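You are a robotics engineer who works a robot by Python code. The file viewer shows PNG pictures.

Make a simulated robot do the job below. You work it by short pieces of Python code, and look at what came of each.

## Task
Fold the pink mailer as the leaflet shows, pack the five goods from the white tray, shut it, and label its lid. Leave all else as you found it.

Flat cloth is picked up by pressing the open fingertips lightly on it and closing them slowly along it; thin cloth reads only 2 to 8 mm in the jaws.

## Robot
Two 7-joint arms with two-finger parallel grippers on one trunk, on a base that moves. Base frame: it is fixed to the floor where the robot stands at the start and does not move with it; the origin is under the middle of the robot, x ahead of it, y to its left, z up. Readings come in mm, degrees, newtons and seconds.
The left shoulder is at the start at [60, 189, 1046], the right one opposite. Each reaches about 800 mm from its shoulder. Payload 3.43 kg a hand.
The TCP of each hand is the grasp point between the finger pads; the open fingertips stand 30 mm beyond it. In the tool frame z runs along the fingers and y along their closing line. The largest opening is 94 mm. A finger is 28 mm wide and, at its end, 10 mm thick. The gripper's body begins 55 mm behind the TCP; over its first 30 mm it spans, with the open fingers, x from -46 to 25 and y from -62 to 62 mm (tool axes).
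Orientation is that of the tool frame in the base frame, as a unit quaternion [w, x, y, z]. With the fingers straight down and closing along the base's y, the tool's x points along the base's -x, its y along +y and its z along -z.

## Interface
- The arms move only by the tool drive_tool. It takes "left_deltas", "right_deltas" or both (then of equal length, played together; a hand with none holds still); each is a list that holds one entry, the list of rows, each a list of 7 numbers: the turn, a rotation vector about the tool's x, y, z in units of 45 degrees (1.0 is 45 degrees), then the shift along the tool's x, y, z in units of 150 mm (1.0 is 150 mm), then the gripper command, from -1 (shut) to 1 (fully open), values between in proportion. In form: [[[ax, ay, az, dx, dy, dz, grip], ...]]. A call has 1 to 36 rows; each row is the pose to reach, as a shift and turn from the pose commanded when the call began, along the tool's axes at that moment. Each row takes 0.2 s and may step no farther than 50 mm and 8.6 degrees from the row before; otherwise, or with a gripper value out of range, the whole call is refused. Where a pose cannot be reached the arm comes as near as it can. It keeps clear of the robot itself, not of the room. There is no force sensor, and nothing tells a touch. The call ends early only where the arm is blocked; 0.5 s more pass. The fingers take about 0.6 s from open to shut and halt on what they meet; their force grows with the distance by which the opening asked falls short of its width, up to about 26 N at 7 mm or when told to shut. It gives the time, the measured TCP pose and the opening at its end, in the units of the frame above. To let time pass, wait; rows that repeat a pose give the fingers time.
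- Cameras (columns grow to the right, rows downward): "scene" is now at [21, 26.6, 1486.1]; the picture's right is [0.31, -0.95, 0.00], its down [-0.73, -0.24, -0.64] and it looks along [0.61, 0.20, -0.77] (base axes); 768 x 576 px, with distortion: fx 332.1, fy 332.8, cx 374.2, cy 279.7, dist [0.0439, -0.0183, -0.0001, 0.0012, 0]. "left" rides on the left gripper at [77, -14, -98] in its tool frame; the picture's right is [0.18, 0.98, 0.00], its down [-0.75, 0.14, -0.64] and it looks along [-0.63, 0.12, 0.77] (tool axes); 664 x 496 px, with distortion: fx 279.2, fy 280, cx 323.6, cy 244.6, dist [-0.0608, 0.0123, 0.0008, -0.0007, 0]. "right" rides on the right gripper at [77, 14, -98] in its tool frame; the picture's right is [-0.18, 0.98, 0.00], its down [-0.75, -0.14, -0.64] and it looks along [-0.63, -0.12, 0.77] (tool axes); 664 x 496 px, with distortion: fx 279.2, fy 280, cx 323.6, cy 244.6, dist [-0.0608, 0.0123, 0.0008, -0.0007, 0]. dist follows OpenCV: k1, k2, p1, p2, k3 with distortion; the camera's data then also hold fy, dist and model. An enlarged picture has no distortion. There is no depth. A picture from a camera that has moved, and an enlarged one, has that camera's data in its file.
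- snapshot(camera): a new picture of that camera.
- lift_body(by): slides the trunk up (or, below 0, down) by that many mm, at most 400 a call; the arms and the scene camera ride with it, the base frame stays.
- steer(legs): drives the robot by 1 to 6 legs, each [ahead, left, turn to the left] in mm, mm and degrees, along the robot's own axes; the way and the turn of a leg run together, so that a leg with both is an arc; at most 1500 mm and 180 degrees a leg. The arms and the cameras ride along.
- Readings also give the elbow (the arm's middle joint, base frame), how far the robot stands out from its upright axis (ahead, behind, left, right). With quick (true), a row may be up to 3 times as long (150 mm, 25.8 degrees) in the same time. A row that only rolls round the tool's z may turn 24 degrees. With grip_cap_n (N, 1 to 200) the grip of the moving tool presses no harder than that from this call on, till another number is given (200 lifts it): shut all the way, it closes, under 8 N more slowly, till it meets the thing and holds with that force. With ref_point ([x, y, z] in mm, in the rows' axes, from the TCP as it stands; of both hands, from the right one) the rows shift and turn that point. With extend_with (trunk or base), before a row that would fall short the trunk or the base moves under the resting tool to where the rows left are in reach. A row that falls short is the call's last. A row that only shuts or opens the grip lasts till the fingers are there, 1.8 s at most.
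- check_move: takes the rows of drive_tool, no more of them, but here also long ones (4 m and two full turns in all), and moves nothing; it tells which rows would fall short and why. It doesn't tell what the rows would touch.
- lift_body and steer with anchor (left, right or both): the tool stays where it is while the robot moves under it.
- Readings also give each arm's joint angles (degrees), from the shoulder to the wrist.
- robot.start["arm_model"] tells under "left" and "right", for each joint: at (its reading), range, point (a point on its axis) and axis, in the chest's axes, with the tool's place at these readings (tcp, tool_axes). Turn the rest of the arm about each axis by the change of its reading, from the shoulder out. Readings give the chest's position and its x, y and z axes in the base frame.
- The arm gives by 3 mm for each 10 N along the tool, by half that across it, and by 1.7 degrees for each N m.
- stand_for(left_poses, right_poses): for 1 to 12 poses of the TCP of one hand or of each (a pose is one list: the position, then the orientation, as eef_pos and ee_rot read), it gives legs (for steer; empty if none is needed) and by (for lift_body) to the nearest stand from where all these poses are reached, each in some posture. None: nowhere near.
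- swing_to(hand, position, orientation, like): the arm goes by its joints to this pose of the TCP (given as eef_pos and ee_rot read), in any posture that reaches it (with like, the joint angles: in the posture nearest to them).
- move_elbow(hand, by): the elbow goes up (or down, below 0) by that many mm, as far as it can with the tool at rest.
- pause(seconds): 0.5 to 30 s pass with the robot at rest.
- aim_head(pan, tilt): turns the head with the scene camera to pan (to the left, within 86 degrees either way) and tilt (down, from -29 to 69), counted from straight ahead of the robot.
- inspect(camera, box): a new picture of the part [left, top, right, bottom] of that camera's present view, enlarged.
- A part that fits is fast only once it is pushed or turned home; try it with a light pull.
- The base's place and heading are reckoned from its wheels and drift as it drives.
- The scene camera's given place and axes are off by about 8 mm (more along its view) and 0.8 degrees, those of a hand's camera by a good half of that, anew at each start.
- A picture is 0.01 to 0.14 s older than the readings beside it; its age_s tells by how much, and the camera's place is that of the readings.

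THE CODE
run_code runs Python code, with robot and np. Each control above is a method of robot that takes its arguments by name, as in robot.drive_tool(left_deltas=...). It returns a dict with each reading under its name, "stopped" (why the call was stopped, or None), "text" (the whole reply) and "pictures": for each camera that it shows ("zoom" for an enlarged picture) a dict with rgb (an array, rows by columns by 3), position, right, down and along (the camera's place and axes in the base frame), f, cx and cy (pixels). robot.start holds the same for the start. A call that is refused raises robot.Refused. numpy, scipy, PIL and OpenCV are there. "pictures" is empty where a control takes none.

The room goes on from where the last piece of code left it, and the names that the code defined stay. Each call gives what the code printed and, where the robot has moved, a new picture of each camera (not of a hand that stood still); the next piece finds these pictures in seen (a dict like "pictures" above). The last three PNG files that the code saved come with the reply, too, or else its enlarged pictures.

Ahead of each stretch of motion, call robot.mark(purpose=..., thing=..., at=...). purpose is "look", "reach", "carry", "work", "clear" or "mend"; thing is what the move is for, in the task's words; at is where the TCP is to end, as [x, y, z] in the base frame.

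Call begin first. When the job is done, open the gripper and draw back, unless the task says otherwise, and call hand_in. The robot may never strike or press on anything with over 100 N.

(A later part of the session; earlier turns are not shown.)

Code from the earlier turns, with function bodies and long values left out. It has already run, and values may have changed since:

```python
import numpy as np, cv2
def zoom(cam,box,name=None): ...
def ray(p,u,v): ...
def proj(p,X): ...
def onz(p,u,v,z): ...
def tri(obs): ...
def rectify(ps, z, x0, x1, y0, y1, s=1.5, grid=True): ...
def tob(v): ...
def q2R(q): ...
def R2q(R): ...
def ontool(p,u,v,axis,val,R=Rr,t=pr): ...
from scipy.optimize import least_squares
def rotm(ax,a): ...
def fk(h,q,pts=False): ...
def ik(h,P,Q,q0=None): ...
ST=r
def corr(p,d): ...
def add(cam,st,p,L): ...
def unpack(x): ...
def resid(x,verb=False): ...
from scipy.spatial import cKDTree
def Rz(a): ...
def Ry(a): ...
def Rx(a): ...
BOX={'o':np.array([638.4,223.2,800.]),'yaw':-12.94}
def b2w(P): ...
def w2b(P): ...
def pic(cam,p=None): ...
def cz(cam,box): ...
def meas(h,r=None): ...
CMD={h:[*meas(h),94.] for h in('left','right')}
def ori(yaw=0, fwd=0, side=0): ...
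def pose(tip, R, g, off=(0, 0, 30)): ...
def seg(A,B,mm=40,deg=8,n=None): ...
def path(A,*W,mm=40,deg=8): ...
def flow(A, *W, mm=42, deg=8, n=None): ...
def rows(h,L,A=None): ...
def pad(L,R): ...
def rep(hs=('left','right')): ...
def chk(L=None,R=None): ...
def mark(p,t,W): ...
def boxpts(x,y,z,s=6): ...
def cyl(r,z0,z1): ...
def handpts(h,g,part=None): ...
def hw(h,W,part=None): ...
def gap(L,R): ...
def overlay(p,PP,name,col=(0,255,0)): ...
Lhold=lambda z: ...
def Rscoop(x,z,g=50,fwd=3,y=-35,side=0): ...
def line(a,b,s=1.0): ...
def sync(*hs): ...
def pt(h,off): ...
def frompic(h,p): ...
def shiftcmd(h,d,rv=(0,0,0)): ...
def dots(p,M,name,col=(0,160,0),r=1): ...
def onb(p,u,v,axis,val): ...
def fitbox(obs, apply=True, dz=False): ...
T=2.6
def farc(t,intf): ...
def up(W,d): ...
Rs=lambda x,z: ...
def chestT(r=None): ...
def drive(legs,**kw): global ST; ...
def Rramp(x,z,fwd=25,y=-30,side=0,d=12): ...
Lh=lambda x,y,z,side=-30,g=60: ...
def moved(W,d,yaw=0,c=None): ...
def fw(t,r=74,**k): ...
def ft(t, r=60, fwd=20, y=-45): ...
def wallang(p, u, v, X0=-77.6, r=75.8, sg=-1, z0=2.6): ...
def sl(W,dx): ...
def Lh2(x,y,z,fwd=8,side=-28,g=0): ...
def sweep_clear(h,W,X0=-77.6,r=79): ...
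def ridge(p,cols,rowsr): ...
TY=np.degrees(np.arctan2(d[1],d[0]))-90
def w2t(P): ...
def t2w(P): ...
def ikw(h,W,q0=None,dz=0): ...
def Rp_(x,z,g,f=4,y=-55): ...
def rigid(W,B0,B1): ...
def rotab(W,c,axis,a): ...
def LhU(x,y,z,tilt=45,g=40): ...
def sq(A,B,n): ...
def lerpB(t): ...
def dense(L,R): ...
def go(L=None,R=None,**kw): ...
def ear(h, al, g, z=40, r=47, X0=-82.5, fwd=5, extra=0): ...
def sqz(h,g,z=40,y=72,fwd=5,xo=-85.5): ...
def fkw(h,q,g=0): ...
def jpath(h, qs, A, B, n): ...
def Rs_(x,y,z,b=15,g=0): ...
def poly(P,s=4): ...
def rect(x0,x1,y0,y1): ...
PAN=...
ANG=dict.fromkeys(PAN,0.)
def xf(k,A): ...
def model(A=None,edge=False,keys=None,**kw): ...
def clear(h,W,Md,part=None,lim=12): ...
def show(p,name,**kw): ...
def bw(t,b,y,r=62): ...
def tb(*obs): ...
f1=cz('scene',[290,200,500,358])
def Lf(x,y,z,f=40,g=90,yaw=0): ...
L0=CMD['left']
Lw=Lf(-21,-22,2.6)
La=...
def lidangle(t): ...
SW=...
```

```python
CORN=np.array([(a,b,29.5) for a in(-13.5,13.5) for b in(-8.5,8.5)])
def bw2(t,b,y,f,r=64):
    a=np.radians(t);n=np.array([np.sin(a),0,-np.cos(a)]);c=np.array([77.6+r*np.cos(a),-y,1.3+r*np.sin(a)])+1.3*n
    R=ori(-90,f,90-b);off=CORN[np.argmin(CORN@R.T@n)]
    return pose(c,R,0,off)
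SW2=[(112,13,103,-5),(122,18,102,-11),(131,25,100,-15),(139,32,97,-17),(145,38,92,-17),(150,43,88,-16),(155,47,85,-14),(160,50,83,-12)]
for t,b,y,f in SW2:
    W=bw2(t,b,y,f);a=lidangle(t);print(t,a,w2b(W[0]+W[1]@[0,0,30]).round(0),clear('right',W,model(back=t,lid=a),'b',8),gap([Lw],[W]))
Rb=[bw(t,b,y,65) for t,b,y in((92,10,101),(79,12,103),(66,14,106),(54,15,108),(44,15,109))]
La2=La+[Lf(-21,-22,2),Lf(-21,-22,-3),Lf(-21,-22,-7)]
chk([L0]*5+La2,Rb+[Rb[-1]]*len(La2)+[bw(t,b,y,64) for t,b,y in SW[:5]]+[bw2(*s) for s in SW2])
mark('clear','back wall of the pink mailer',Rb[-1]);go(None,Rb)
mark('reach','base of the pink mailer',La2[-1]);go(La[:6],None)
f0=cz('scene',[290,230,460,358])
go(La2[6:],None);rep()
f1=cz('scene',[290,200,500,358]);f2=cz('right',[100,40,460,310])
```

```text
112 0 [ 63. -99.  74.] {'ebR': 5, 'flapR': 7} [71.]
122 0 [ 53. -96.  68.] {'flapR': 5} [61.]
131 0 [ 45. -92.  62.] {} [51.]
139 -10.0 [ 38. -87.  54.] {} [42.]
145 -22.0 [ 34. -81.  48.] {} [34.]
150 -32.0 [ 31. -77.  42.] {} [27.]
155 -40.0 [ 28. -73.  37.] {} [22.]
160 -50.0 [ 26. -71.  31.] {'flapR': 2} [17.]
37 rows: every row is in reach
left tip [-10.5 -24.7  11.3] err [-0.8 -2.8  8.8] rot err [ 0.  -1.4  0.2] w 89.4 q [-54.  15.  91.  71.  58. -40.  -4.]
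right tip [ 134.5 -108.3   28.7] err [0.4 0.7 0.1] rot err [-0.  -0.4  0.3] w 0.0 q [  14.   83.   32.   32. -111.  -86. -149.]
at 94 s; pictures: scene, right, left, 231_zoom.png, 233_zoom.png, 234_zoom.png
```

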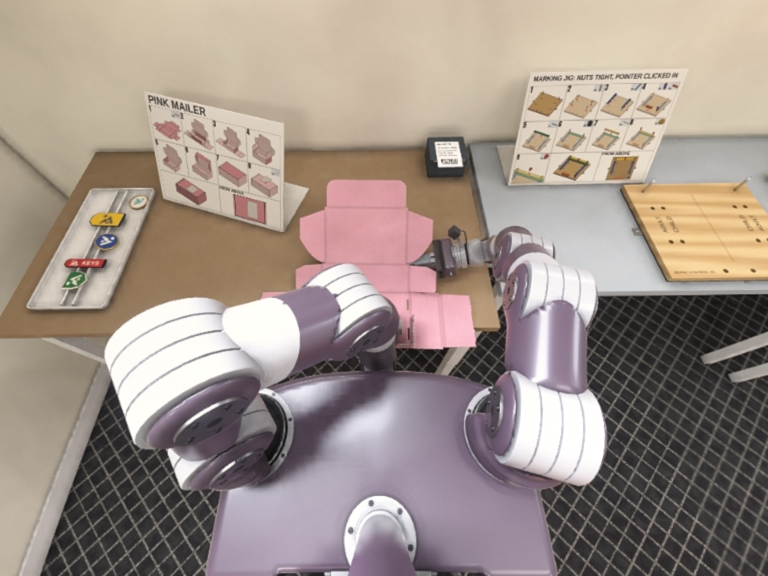

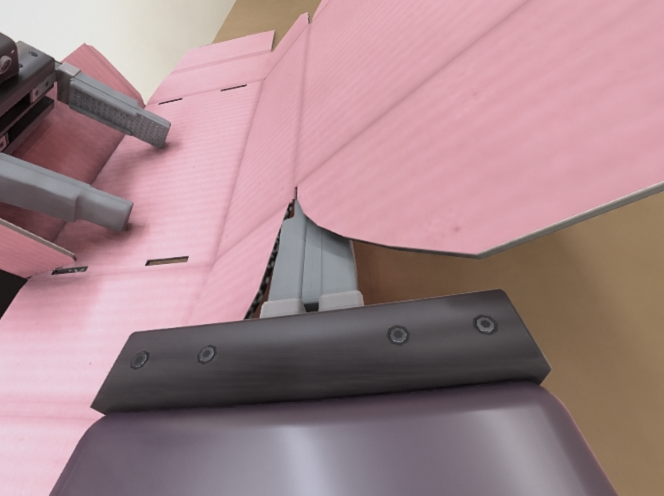

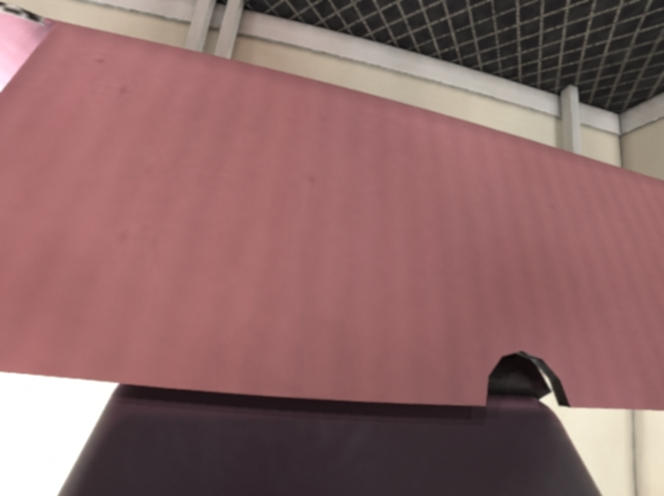

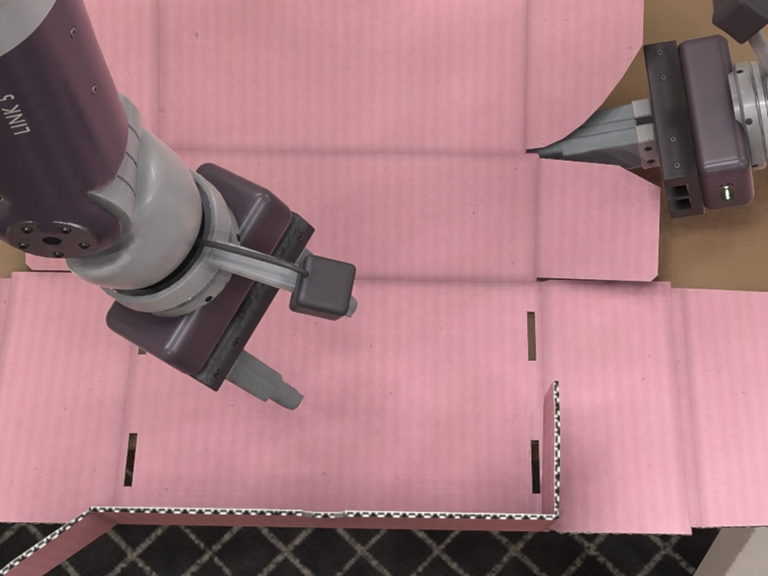

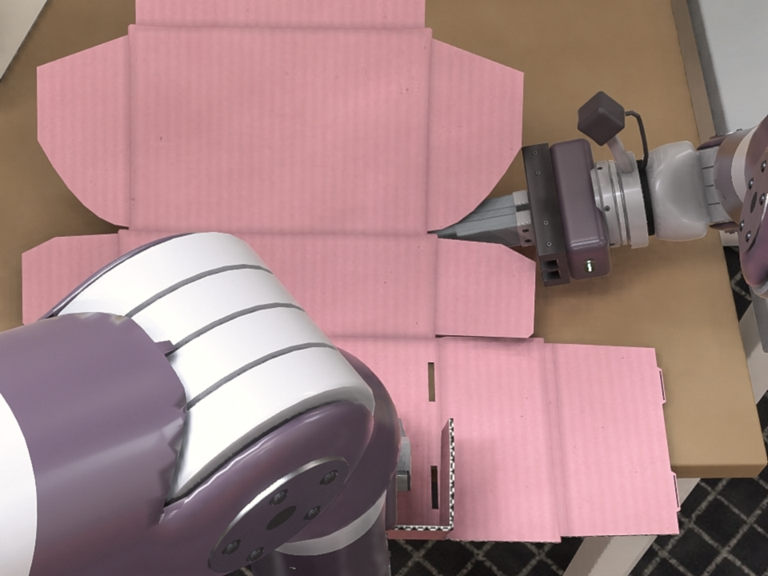

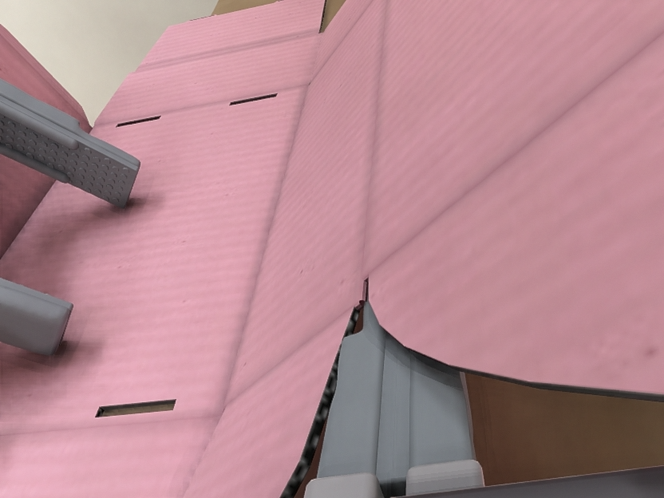

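```python
fitbox([(f1,431,362,(56.15,-114.4,T)),(f1,431.5,401,(24.9,-114.4,T)),(f1,434,466,(-24.9,-114.4,T)),(f1,435,508.5,(-56.15,-114.4,T)),(f1,654,349,(70.7,-279.8,T)),(f1,677,533,(-70.7,-279.8,T)),(f1,560,542,(-77.7,-198.6,T)),
(f2,175,404.5,(56.15,-114.4,T)),(f2,97.5,412.5,(24.9,-114.4,T)),(f2,276,96,(56.15,114.4,T)),(f2,231,103,(24.9,114.4,T))])
print(w2t(BOX['o']),BOX['yaw']-TY);rep()
print('back',wallang(f1,437,232,77.6,76,1,1.3)[0],'front',wallang(f1,452,529)[0],wallang(f0,556,517)[0])
def armpts(h,q=None):
    q=ST[h+'_joint angles'] if q is None else q;P,Q,J=fk(h,q,True);C=Rz(ST['robot x, y, heading'][2]);return w2b(np.array(ST['chest position'])+J@C.T)
J=armpts('left');print(J.round(0))
fa=line(J[4],J[5],5)
Lw=meas('left');Lw=[Lw[0],Lw[1],90]
for t in(120,130,135,140,150,156):
    a=lidangle(t);Md=model(back=t,lid=a,keys=['lid','tuck','flapL']);print(t,a,round(cKDTree(np.vstack(list(Md.values()))).query(fa)[0].min()))
```

```text
shift(box frame) [-6.9   4.72  0.  ] dyaw [-3.27] res [0.5 0.6 0.9 0.8 0.7 0.9 0.9 1.7 1.4 0.7 0.7]
[30.83 28.06  0.  ] -2.295510395956743
left tip [ -1.9 -29.6  11.3] err [-0.7 -2.8  8.8] rot err [ 0.1 -1.4  0.2] w 89.4 q [-54.  15.  91.  71.  58. -40.  -4.]
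right tip [ 147.6 -104.8   28.7] err [0.3 0.7 0.1] rot err [-0.  -0.4  0.3] w 0.0 q [  14.   83.   32.   32. -111.  -86. -149.]
back (32.4, array([ 143.1, -117.6,   42.9])) front (76.0, array([ -96. , -118.5,   76.1])) (77.0, array([ -94.7, -117.9,   76.5]))
[[-302.  145.  280.]
 [-302.  145.  380.]
 [-276.  112.  533.]
 [-188.   -1.  456.]
 [-164.  -32.  372.]
 [-158.  -39.  188.]
 [-112.  -36.  135.]]
120 0 91
130 0 48
135 -8.0 52
140 -18.0 63
150 -38.0 90
156 -48.0 100
at 94 s; pictures: none, as the robot has not moved
```

```python
Rp=[bw(t,b,y,65) for t,b,y in[(39,15,107),(50,15,107),(62,14,106),(75,12,105),(88,10,103),(100,10,102)]]+[bw2(*s) for s in SW2[:5]]
mark('work','back wall of the pink mailer',Rp[-1]);go(None,Rp);rep()
f1=cz('scene',[290,220,500,378]);f2=cz('right',[0,0,500,375])
```

```text
TEXT ['stopped in row 10 (left hand): the arm was blocked; the commanded pose is now the measured one']
STOPPED stopped in row 10 (left hand): the arm was blocked; the commanded pose is now the measured one offset 0
left tip [ -4.8 -29.6  13.1] err [-3.4 -2.6 10.7] rot err [-0.3 -1.1 -0.1] w 90.3 q [-54.  14.  91.  72.  58. -40.  -3.]
right tip [ 55.1 -97.1  66.9] err [-87.8  10.   41.4] rot err [-6.7  3.1  8.3] w 0.0 q [  13.   54.   51.   55. -120.  -78. -157.]
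Traceback (most recent call last):
  File "code80", line 3, in <module>
    mark('work','back wall of the pink mailer',Rp[-1]);go(None,Rp);rep()
                                                       ~~^^^^^^^^^
  File "code63", line 15, in go
    return _go2(L,R,**kw)
  File "code43", line 13, in go
    print('STOPPED',ST['stopped'],'offset',i);rep();raise RuntimeError('stopped or short')
                                                    ^^^^^^^^^^^^^^^^^^^^^^^^^^^^^^^^^^^^^^
RuntimeError: stopped or short
at 97 s; pictures: scene, right, left
```

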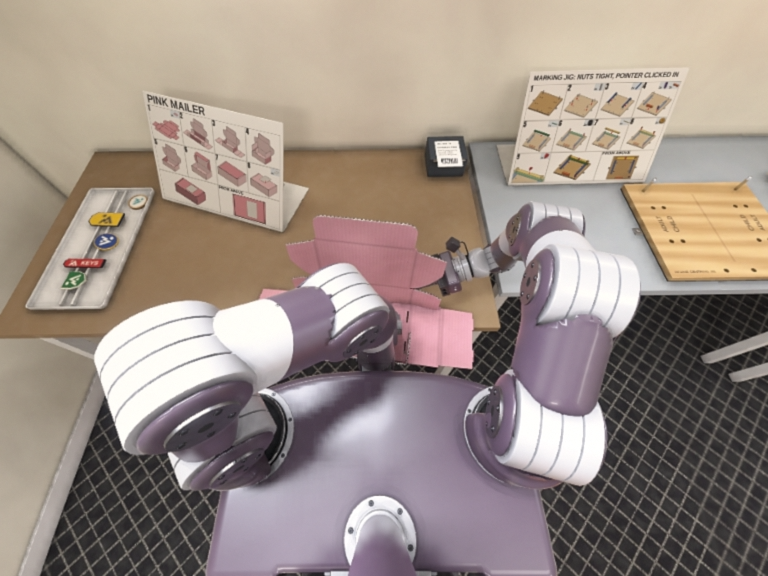

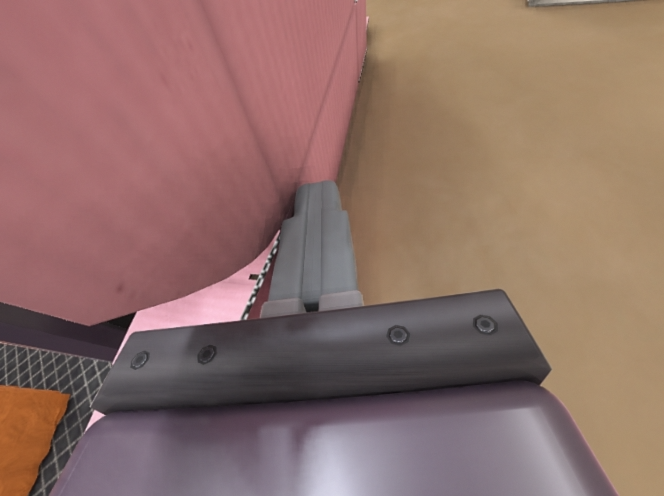

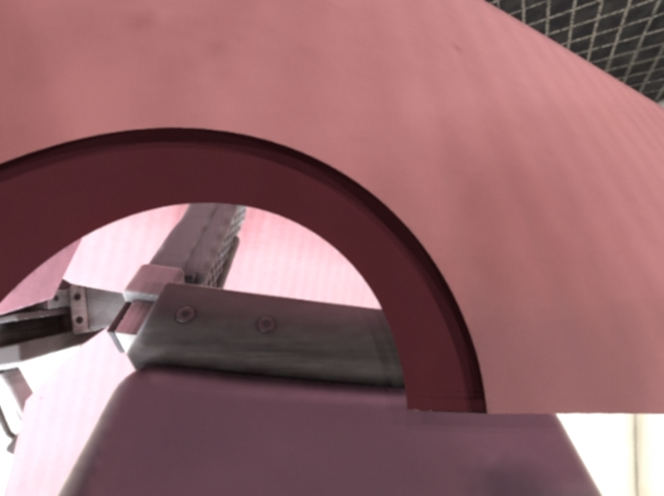

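```python
print(ST['text'])
f1=cz('scene',[370,255,500,385]);f2=cz('right',[100,0,460,330]);f3=cz('scene',[250,200,460,330])
for h in('left','right'):
    P,R=frompic(h,seen[h]);print(h,w2b(P+R@[0,0,30]),w2b(P)-w2b(meas(h)[0]))
```

```text
time_s: 96.5
left_eef_pos: [440.7, 276.1, 835.7]
left_ee_rot: [0.349, 0.092, 0.932, -0.038]
left_gripper_width: 90.3
left_joint angles: [-54.1, 13.8, 91.3, 72.2, 57.6, -39.7, -2.9]
left_elbow: [290.0, 348.4, 1259.8]
right_eef_pos: [500.1, 163.7, 877.8]
right_ee_rot: [-0.408, 0.613, 0.553, 0.391]
right_gripper_width: 0.0
right_joint angles: [13.2, 54.3, 51.1, 54.6, -119.5, -77.8, -157.4]
right_elbow: [380.8, 27.9, 1195.3]
right joints allow a turn about the tool's z of: [340.0, -20.0]
trunk travel left (down, up): [-752.0, 238.0]
robot x, y, heading: [117.7, 348.0, -12.6]
stands out: [500.0, 251.0, 279.0, 334.0]
chest position: [118.8, 344.8, 1178.8]
chest axes: [[0.9756, -0.2194, -0.0006], [0.2194, 0.9756, 0.0015], [0.0003, -0.0016, 1.0]]
head pan, tilt: [0.1, 60.0]
stopped in row 10 (left hand): the arm was blocked; the commanded pose is now the measured one
left [ -1.01 -30.24  15.44] [ 3.67 -0.35  2.26]
right [  61.06 -101.71   72.3 ] [ 4.83 -5.36  3.89]
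at 97 s; pictures: 238_zoom.png, 239_zoom.png, 240_zoom.png
```

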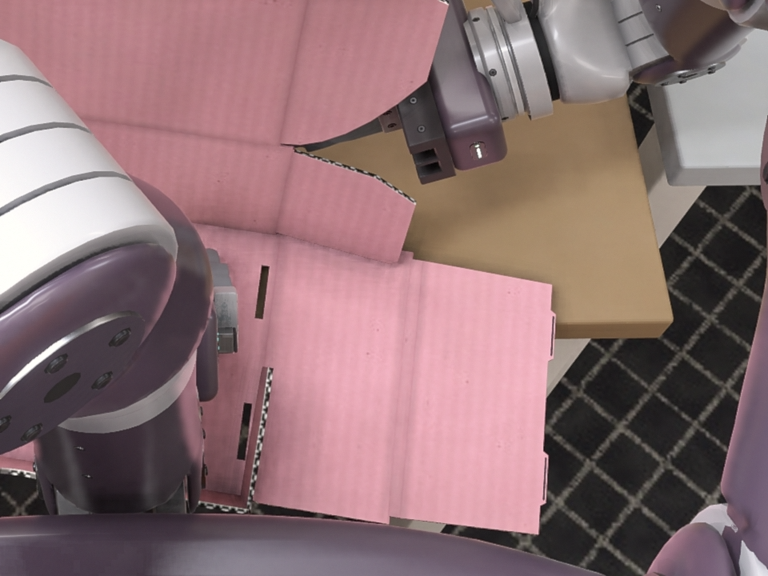

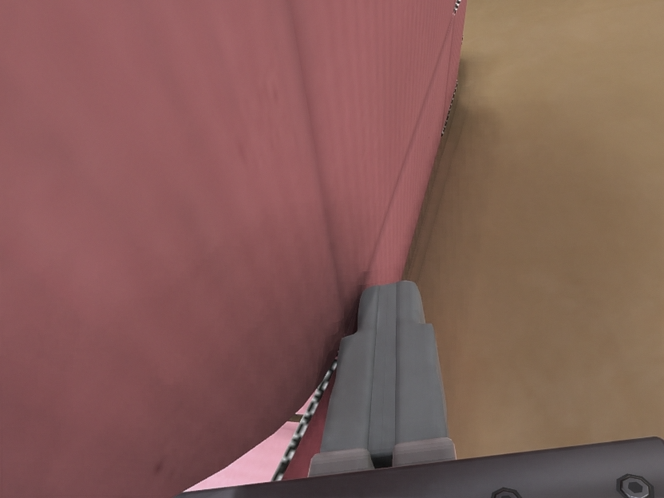

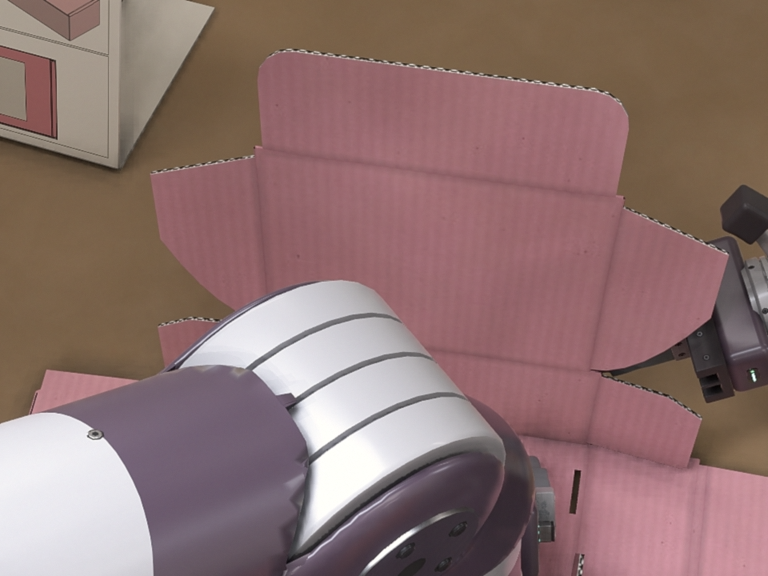

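```python
def fit6(obs,angs,A=None,verb=True):
    # obs: (pic,u,v,panel,(x,y,z) in flat coordinates)
    A=dict(A or ANG)
    def f(x):
        A.update(zip(angs,x[6:]));R=Rz(x[2])@Ry(x[3])@Rx(x[4]);out=[]
        for p,u,v,k,X in obs:
            Rk,t=xf(k,A);Pw=b2w(np.array([x[0],x[1],x[5]])+R@(Rk@np.array(X,float)+t));oo,d=ray(p,u,v);out+=list(np.cross(Pw-oo,d))
        return np.array(out)
    s=least_squares(f,np.r_[np.zeros(6),[A[k] for k in angs]])
    print('dx dy yaw pitch roll dz',s.x[:6].round(1),dict(zip(angs,s.x[6:].round(1).tolist())),'res',np.linalg.norm(s.fun.reshape(-1,3),axis=1).round(1));return s.x
obs=[(f1,265.5,266,'base',(56.15,-114.4,T)),(f1,259.5,318.5,'base',(24.9,-114.4,T)),(f1,248,403,'base',(-24.9,-114.4,T)),(f1,241,459.5,'base',(-56.15,-114.4,T)),(f1,551,285,'inR',(70.7,-279.8,T)),(f1,539,533,'inR',(-70.7,-279.8,T)),(f1,389,523,'outR',(-77.7,-198.6,T)),(f1,413,254,'outR',(77.7,-198.6,T)),
(f3,46,370,'inL',(70.7,279.8,T)),(f1,294,148,'back',(153.4,-118,T)),(f3,256,148,'lid',(302,111,T)),(f3,622,197,'lid',(302,-111,T)),(f3,151,175,'flapL',(271.5,177.5,T)),(f3,158,326,'ebL',(135.9,190,T)),(f1,247,510,'front',(-153.4,-118.2,T)),(f1,267,369,'efR',(-135.9,-190,T))]
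x=fit6(obs,['back','lid','front','efR'],dict(ANG,back=85))
print('edge',w2b(t2w([0,-100,0])),w2b(t2w([0,100,0])))
```

```text
dx dy yaw pitch roll dz [-31.7   6.3  -7.6  -6.9   1.2   0.5] {'back': 68.3, 'lid': -0.7, 'front': 77.0, 'efR': 88.5} res [0.3 0.6 0.2 0.4 0.3 0.5 0.1 0.7 1.1 0.6 1.5 1.2 1.  0.2 1.1 0.1]
edge [ -25.67 -129.19    0.  ] [-33.68  70.65   0.  ]
at 97 s; pictures: none, as the robot has not moved
```

```python
BOX['o']=b2w([x[0],x[1],0]);BOX['yaw']+=x[2]
for h,g in(('left',90),('right',0)): CMD[h]=[*frompic(h,seen[h]),g]
print(w2t(BOX['o']),BOX['yaw']-TY)
for h in CMD: print(h,w2b(CMD[h][0]+CMD[h][1]@[0,0,30]),w2b(CMD[h][0]+CMD[h][1]@[14,50,30]),w2b(CMD[h][0]+CMD[h][1]@[14,-50,30]))
L0=CMD['left'];R0=CMD['right']
Rp=flow(R0,up(R0,(18,-3,-6)),Rs_(126,-112,45,15),Rs_(138,-114,36,15),mm=12)
Lp=[up(L0,(0,0,-z)) for z in(1.5,3,4,5,6)]
mark('mend','pink mailer blank',Rp[-1]);go(Lp,Rp);rep()
f1=cz('scene',[370,240,500,375]);f2=cz('right',[100,0,460,330]);f3=cz('scene',[250,180,460,330])
```

```text
[-0.61 35.64  0.  ] -9.9249213396267
left [ 35.29 -32.14  15.44] [15.73 14.89  5.39] [ 34.24 -83.37   7.  ]
right [106.3  -94.74  72.3 ] [153.29 -75.7   83.5 ] [  57.79 -105.08   87.68]
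left tip [ 32.7 -33.3  12.2] err [-2.7 -1.4  2.5] rot err [ 0.6 -0.4 -0. ] w 90.3 q [-54.  19.  86.  75.  55. -42.   1.]
right tip [ 136.3 -111.5   33.7] err [-2.   2.5 -2.4] rot err [ 0.2  0.1 -0.6] w 0.0 q [  20.   63.   54.   50. -104.  -78. -167.]
at 99 s; pictures: scene, right, left, 242_zoom.png, 243_zoom.png, 244_zoom.png
```

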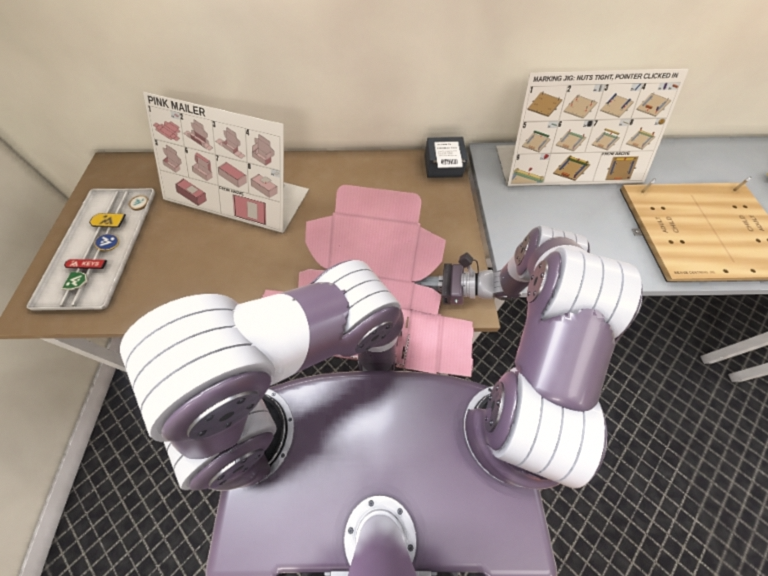

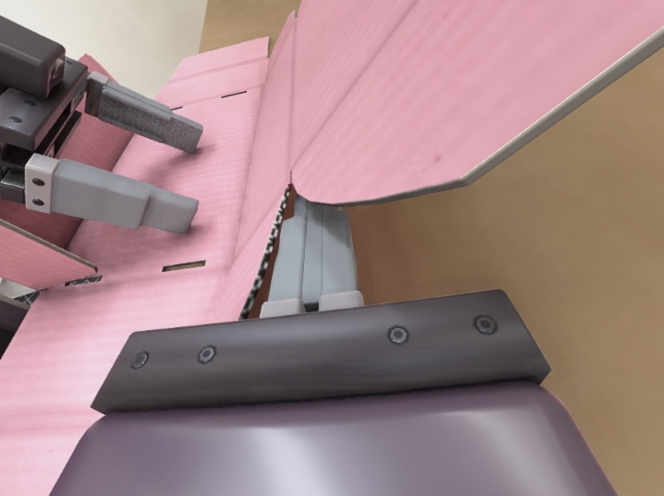

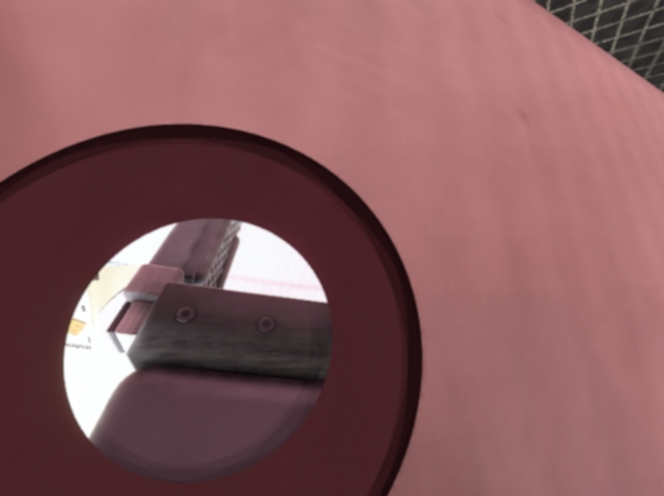

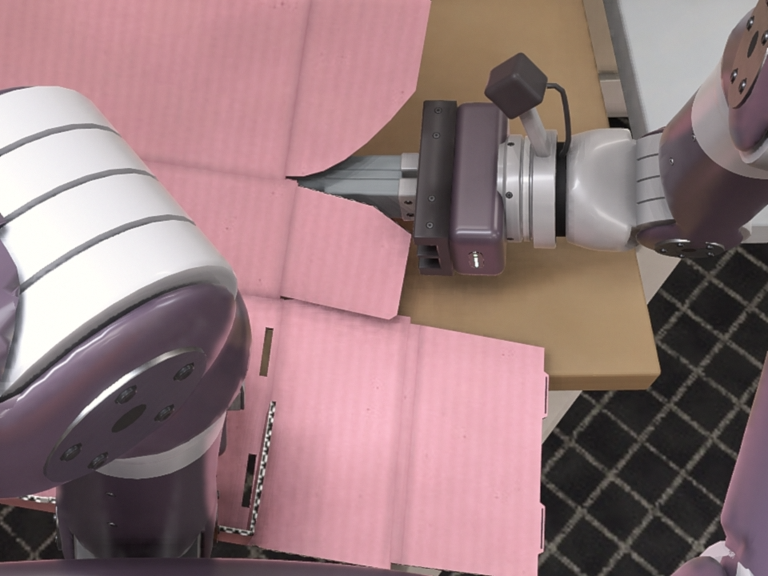

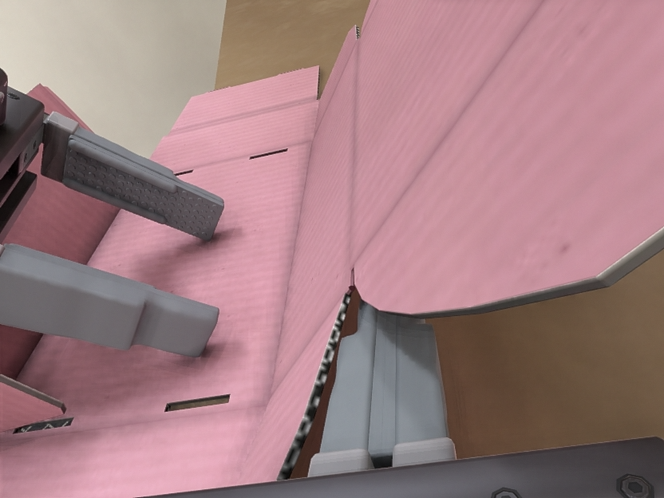

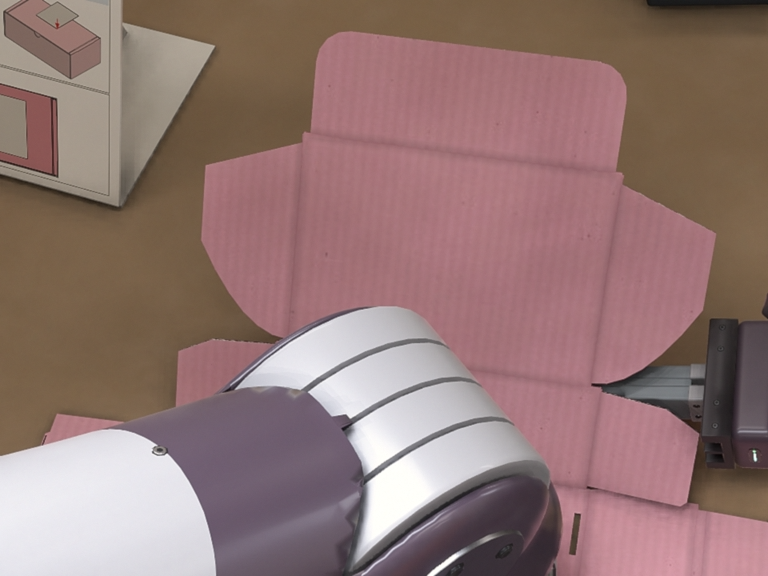

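```python
obs=[(f1,269.5,328,'base',(56.15,-114.4,T)),(f1,263,375,'base',(24.9,-114.4,T)),(f1,252.5,454,'base',(-24.9,-114.4,T)),(f1,246,506.5,'base',(-56.15,-114.4,T)),(f1,544,348,'inR',(70.7,-279.8,T)),(f1,387,568,'outR',(-77.7,-198.6,T)),(f1,411,318,'outR',(77.7,-198.6,T)),
(f3,57,414,'inL',(70.7,279.8,T)),(f1,298,181,'back',(153.4,-118,T)),(f3,304,133,'lid',(302,111,T)),(f3,622,173,'lid',(302,-111,T)),(f3,205,166,'flapL',(271.5,177.5,T)),(f3,179,352,'ebL',(135.9,190,T)),(f1,251,533,'front',(-153.4,-118.2,T)),(f1,272,403,'efR',(-135.9,-190,T)),
(f2,229,398,'base',(56.15,-114.4,T)),(f2,166,407,'base',(24.9,-114.4,T)),(f2,287,149,'base',(56.15,114.4,T)),(f2,250,157,'base',(24.9,114.4,T)),(f2,350,287,'back',(153.4,-118,T))]
x=fit6(obs,['back','lid','front','efR'],dict(ANG,back=50))
```

```text
dx dy yaw pitch roll dz [-0.3  0.4 -0.7 -0.2 -0.1 -0.4] {'back': 46.0, 'lid': -2.7, 'front': 78.2, 'efR': 87.2} res [1.2 0.9 0.9 1.3 0.9 0.8 1.7 1.  0.9 1.  1.3 1.3 2.3 0.1 0.1 1.8 1.8 2.3 2.8 1.3]
at 99 s; pictures: none, as the robot has not moved
```

```python
BOX['o']=b2w([x[0],x[1],0]);BOX['yaw']+=x[2]
shiftcmd('right',(-1.5,2,-2),(0.1,0,-.4));shiftcmd('left',(-2,-1,0),(.4,-.2,0))
save=dict(BOX);tgt=dict(o=t2w([97,20,0]),yaw=TY+1)
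L0=CMD['left'];R0=Rs_(142,-114,33,16)
ts=[(t*t*(3-2*t)) for t in np.arange(1,13)/12]
Lp=[rigid(L0,save,lerpB(s)) for s in ts];Rp=[rigid(R0,save,lerpB(s)) for s in ts]
chk(Lp,Rp)
```

```text
12 rows: every row is in reach
at 99 s; pictures: scene
```

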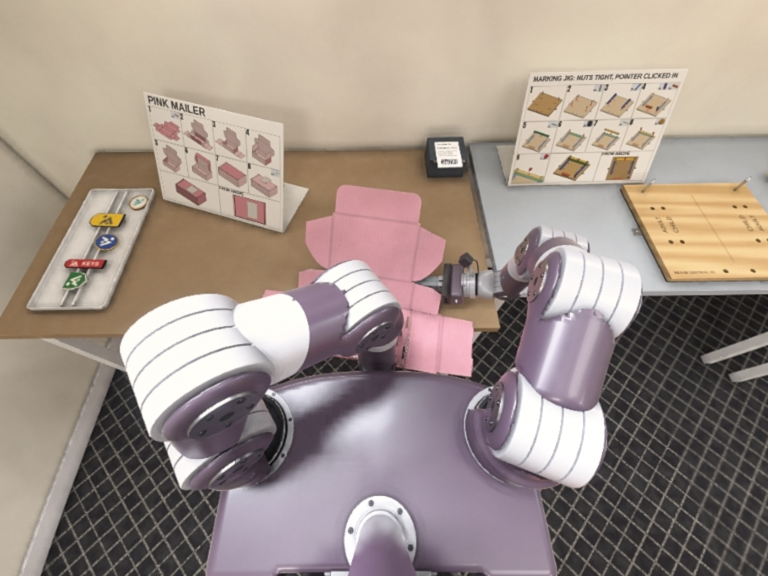

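```python
mark('mend','pink mailer blank',Lp[-1]);go(Lp,Rp);BOX.update(tgt);rep()
f1=cz('scene',[360,215,500,345]);f2=cz('right',[100,0,460,330]);f3=cz('scene',[250,150,460,330])
```

```text
TEXT ['stopped in row 7 (left hand): the arm was blocked; the commanded pose is now the measured one']
STOPPED stopped in row 7 (left hand): the arm was blocked; the commanded pose is now the measured one offset 0
left tip [ 75.3 -28.7  12.5] err [41.8  2.3  3. ] rot err [0.4 0.3 5.3] w 90.2 q [-49.  25.  78.  72.  61. -39.  -7.]
right tip [193.8 -99.3  34.2] err [58.1 11.6  0.6] rot err [-1.   0.1  5.2] w 0.0 q [  17.   74.   40.   39. -108.  -81. -154.]
Traceback (most recent call last):
  File "code86", line 2, in <module>
    mark('mend','pink mailer blank',Lp[-1]);go(Lp,Rp);BOX.update(tgt);rep()
                                            ~~^^^^^^^
  File "code63", line 15, in go
    return _go2(L,R,**kw)
  File "code43", line 13, in go
    print('STOPPED',ST['stopped'],'offset',i);rep();raise RuntimeError('stopped or short')
                                                    ^^^^^^^^^^^^^^^^^^^^^^^^^^^^^^^^^^^^^^
RuntimeError: stopped or short
at 101 s; pictures: scene, right, left
```

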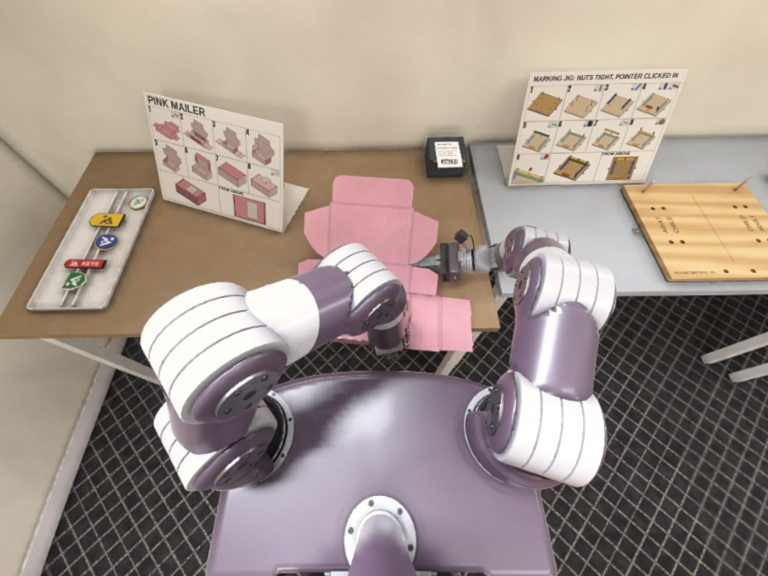

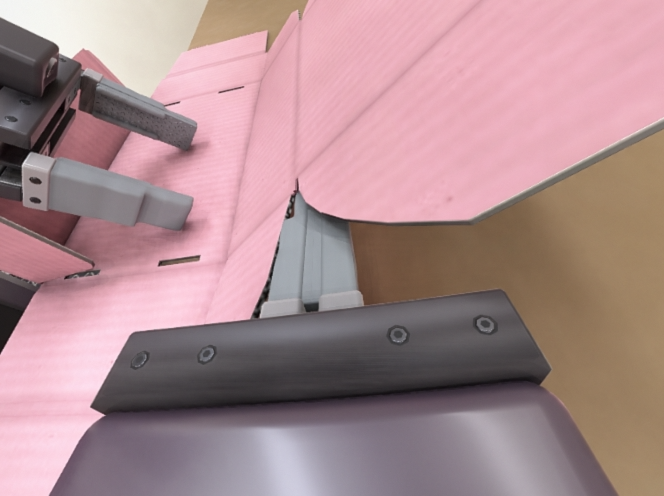

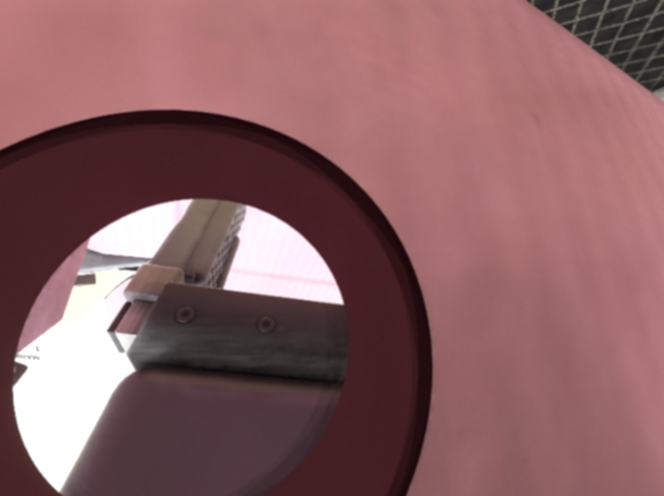

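```python
f1=cz('scene',[370,230,500,365]);f2=cz('right',[100,0,460,330]);f3=cz('scene',[250,165,460,330])
print(ST['text'])
```

```text
time_s: 100.9
left_eef_pos: [481.3, 260.5, 835.0]
left_ee_rot: [0.353, 0.051, 0.934, -0.02]
left_gripper_width: 90.2
left_joint angles: [-49.2, 24.8, 78.4, 71.7, 60.7, -38.7, -6.6]
left_elbow: [320.6, 327.7, 1256.5]
right_eef_pos: [574.1, 119.6, 842.4]
right_ee_rot: [-0.358, 0.644, 0.472, 0.485]
right_gripper_width: 0.0
right_joint angles: [17.0, 74.5, 40.2, 38.6, -108.0, -81.2, -153.5]
right_elbow: [378.4, 6.3, 1127.4]
left joints allow a turn about the tool's z of: [180.0, -190.0]
right joints allow a turn about the tool's z of: [330.0, -20.0]
trunk travel left (down, up): [-753.0, 237.0]
robot x, y, heading: [118.1, 348.0, -12.6]
stands out: [538.0, 251.0, 280.0, 363.0]
chest position: [119.9, 342.9, 1181.0]
chest axes: [[0.9757, -0.2192, -0.0013], [0.2192, 0.9757, 0.0011], [0.001, -0.0013, 1.0]]
head pan, tilt: [0.1, 60.0]
stopped in row 7 (left hand): the arm was blocked; the commanded pose is now the measured one
at 101 s; pictures: 250_zoom.png, 251_zoom.png, 252_zoom.png
```

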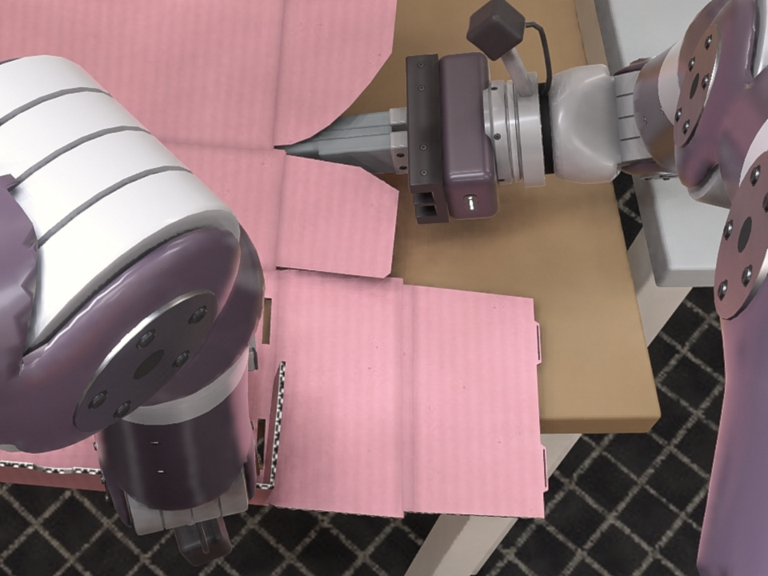

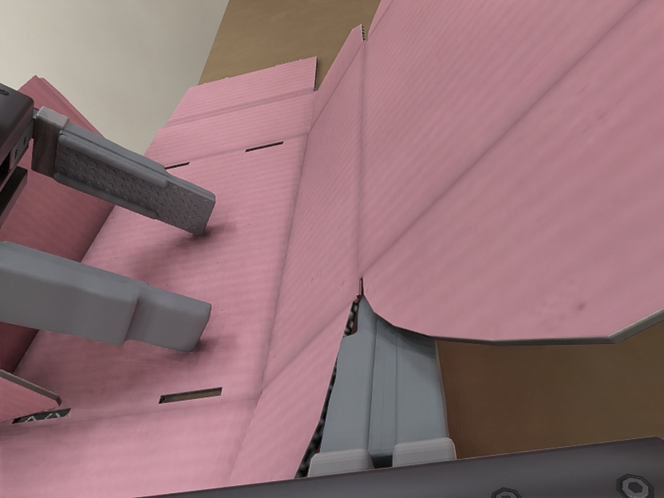

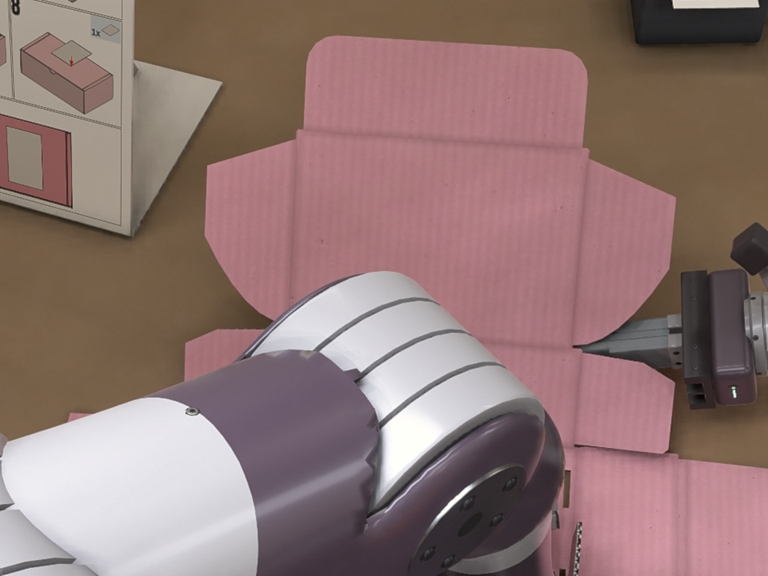

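```python
BOX.update(lerpB(0.46))
obs=[(f1,268.5,298,'base',(56.15,-114.4,T)),(f1,266.5,344,'base',(24.9,-114.4,T)),(f1,261.5,419,'base',(-24.9,-114.4,T)),(f1,533,298,'inR',(70.7,-279.8,T)),(f1,544,517,'inR',(-70.7,-279.8,T)),(f1,403,517,'outR',(-77.7,-198.6,T)),(f1,402,279,'outR',(77.7,-198.6,T)),
(f3,70,414,'inL',(70.7,279.8,T)),(f1,286,150,'back',(153.4,-118,T)),(f3,297,130,'lid',(302,111,T)),(f3,589,149,'lid',(302,-111,T)),(f3,208,166,'flapL',(271.5,177.5,T)),(f3,187,343,'ebL',(135.9,190,T)),(f1,272,488,'front',(-153.4,-118.2,T)),(f1,282,363,'efR',(-135.9,-190,T)),
(f2,221,392,'base',(56.15,-114.4,T)),(f2,160,400,'base',(24.9,-114.4,T)),(f2,283,143,'base',(56.15,114.4,T)),(f2,246,151,'base',(24.9,114.4,T)),(f2,357,296,'back',(153.4,-118,T))]
x=fit6(obs,['back','lid','front','efR'],dict(ANG,back=45))
BOX['o']=b2w([x[0],x[1],0]);BOX['yaw']+=x[2];print(w2t(BOX['o']),BOX['yaw']-TY)
for h,g in(('left',90),('right',0)):
    P,R=frompic(h,seen[h]);CMD[h]=[(P+meas(h)[0])/2,R,g];print(h,w2b(P)-w2b(meas(h)[0]),w2b(CMD[h][0]+R@[0,0,30]))
print('camera',w2b(pic('left')['position']))
```

```text
dx dy yaw pitch roll dz [-4.7  1.8 -0.9 -0.4 -0.1 -1.2] {'back': 39.1, 'lid': -1.9, 'front': 77.7, 'efR': 86.8} res [1.2 1.6 1.  0.6 0.8 1.1 1.4 2.1 0.5 1.  1.2 0.1 1.9 0.3 0.5 1.6 1.6 2.3 2.5 1.9]
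[39.69 30.86  0.  ] -6.199260292822856
left [ 1.05  0.72 -0.73] [ 32.49 -33.25  12.13]
right [ 1.9  -1.13  1.43] [ 145.71 -113.73   34.86]
camera [-106.6   -81.66   57.5 ]
at 101 s; pictures: none, as the robot has not moved
```

```python
ANG.update(back=39,lid=-2,front=78,efR=87,ebR=12)
L0=CMD['left']
La=[up(L0,(-1,0,5)),Lf(17,-22,11,g=80),Lf(11,-8,9,g=68),Lf(10,-5,4,g=66),Lf(10,-5,-1,g=66),Lf(10,-5,-4,g=66)]
for w in La: print(clear('left',w,model(),'b',15))
def wallf(t):
    a=np.radians(t);return np.array([np.cos(a),0,np.sin(a)]),np.array([-np.sin(a),0,np.cos(a)])
def earpt(t,al,out,upv,s=-1):
    u,n=wallf(t);a=np.radians(al);d=np.array([0,s*np.cos(a),0])+n*np.sin(a);no=np.array([0,s*np.sin(a),0])-n*np.cos(a)
    return np.array([77.6,s*118,1.3])+u*upv+d*out+1.3*no,no
def touch(c,no,R,g=0,C=None):
    C=CORN if C is None else C;return pose(c,R,g,C[np.argmin(C@R.T@no)])
def oriS(roll,b,f=0): return Ry(roll)@ori(-90,f,90-b)
for t,al,out,roll,b in((36,12,48,10,15),(36,30,46,20,15),(36,50,42,30,15),(36,70,38,38,15),(36,88,36,45,15)):
    c,no=earpt(t,al,out,50);W=touch(c,no,oriS(roll,b));print(al,w2b(W[0]+W[1]@[0,0,30]).round(0),'low',w2b(hw('right',W))[:,2].min().round(0),clear('right',W,model(back=t,ebR=al),'b',10),clear('right',W,model(back=t,ebR=al),'f',6))
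    q,e=ikw('right',W,ST['right_joint angles']);print(q.round(0),round(e,1))
```

```text
{'front': 1, 'efR': 10}
{'front': 9}
{}
{}
{'front': 11}
{'front': 8}
12 [ 119. -168.   23.] low -7.0 {'inR': 8} {'ebR': 1}
[  25.   78.   38.   38. -116.  -86. -146.] 0.0
30 [ 109. -161.   33.] low -5.0 {} {'ebR': 2}
[  24.   76.   38.   41. -117.  -86. -137.] 0.0
50 [ 100. -149.   40.] low -4.0 {} {'ebR': 1}
[  22.   76.   37.   44. -117.  -87. -128.] 0.0
70 [  96. -135.   44.] low -5.0 {} {'ebR': 1}
[  20.   76.   36.   45. -116.  -88. -120.] 0.0
88 [  94. -124.   44.] low -7.0 {} {'ebR': 2}
[  19.   77.   35.   45. -116.  -89. -113.] 0.0
at 101 s; pictures: none, as the robot has not moved
```

```python
print(BOX, ANG)
rep()
```

```text
{'o': array([481.36, 300.36, 800.  ]), 'yaw': np.float64(-18.495662697695877)} {'base': 0.0, 'front': 78, 'back': 39, 'lid': -2, 'tuck': 0.0, 'efL': -41, 'ebL': 0.0, 'flapL': 0.0, 'outL': 0.0, 'strL': 0.0, 'inL': 0.0, 'efR': 87, 'ebR': 12, 'flapR': 0.0, 'outR': 0.0, 'strR': 0.0, 'inR': 0.0}
left tip [ 32.  -33.7  12.5] err [-0.5 -0.4  0.4] rot err [-0.1 -0.  -0.1] w 90.2 q [-49.  25.  78.  72.  61. -39.  -7.]
right tip [ 144.7 -113.2   34.2] err [-1.   0.6 -0.7] rot err [0.1 0.  0.1] w 0.0 q [  17.   74.   40.   39. -108.  -81. -154.]
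at 101 s; pictures: none, as the robot has not moved
```

```python
from PIL import Image
ps={}
for c in ['scene','left','right']:
    r=robot.snapshot(camera=c);ps[c]=r['pictures'][c]
    Image.fromarray(np.array(ps[c]['rgb'],dtype=np.uint8)).save(f'now_{c}.png')
print(PAN)
```

```text
{'base': (None, None, None, [(-77.6, -119), (77.6, -119), (77.6, 119), (-77.6, 119)]), 'front': ('base', (-77.6, 0), (0, 1, 0), [(-153.4, -118.2), (-77.6, -118.2), (-77.6, 118.2), (-153.4, 118.2)]), 'back': ('base', (77.6, 0), (0, -1, 0), [(77.6, -118), (153.4, -118), (153.4, 118), (77.6, 118)]), 'lid': ('back', (153.6, 0), (0, -1, 0), [(153.6, -111), (302, -111), (302, 111), (153.6, 111)]), 'tuck': ('lid', (302, 0), (0, -1, 0), [(302, -105), (355, -105), (367, -100), (372, -88), (372, 88), (367, 100), (355, 105), (302, 105)]), 'efL': ('front', (0, 118), (1, 0, 0), [(-79.5, 118), (-152, 118), (-148.2, 165.2), (-135.9, 190), (-84, 190), (-79.5, 185)]), 'ebL': ('back', (0, 118), (1, 0, 0), [(79.5, 118), (152, 118), (148.2, 165.2), (135.9, 190), (84, 190), (79.5, 185)]), 'flapL': ('lid', (0, 111), (1, 0, 0), [(155, 111), (156.5, 124), (163, 139), (176, 154), (195, 167), (217, 178), (271.5, 177.5), (298, 111)]), 'outL': ('base', (0, 120), (1, 0, 0), [(-77.7, 120), (77.7, 120), (77.7, 198.6), (-77.7, 198.6)]), 'strL': ('outL', (0, 198.6), (1, 0, 0), [(-73, 198.6), (73, 198.6), (73, 206), (-73, 206)]), 'inL': ('strL', (0, 206), (1, 0, 0), [(-73, 206), (73, 206), (70.7, 279.8), (55, 279.8), (54, 283), (27, 283), (26, 279.8), (-26, 279.8), (-27, 283), (-54, 283), (-55, 279.8), (-70.7, 279.8)]), 'efR': ('front', (0, -118), (-1, 0, 0), [(-79.5, -118), (-152, -118), (-148.2, -165.2), (-135.9, -190), (-84, -190), (-79.5, -185)]), 'ebR': ('back', (0, -118), (-1, 0, 0), [(79.5, -118), (152, -118), (148.2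, -165.2), (135.9, -190), (84, -190), (79.5, -185)]), 'flapR': ('lid', (0, -111), (-1, 0, 0), [(155, -111), (156.5, -124), (163, -139), (176, -154), (195, -167), (217, -178), (271.5, -177.5), (298, -111)]), 'outR': ('base', (0, -120), (-1, 0, 0), [(-77.7, -120), (77.7, -120), (77.7, -198.6), (-77.7, -198.6)]), 'strR': ('outR', (0, -198.6), (-1, 0, 0), [(-73, -198.6), (73, -198.6), (73, -206), (-73, -206)]), 'inR': ('strR', (0, -206), (-1, 0, 0), [(-73, -206), (73, -206), (70.7, -279.8), (55, -279.8), (54, -283), (27, -283), (26, -279.8), (-26, -279.8), (-27, -283), (-54, -283), (-55, -279.8), (-70.7, -279.8)])}
at 101 s; pictures: now_scene.png, now_left.png, now_right.png
```

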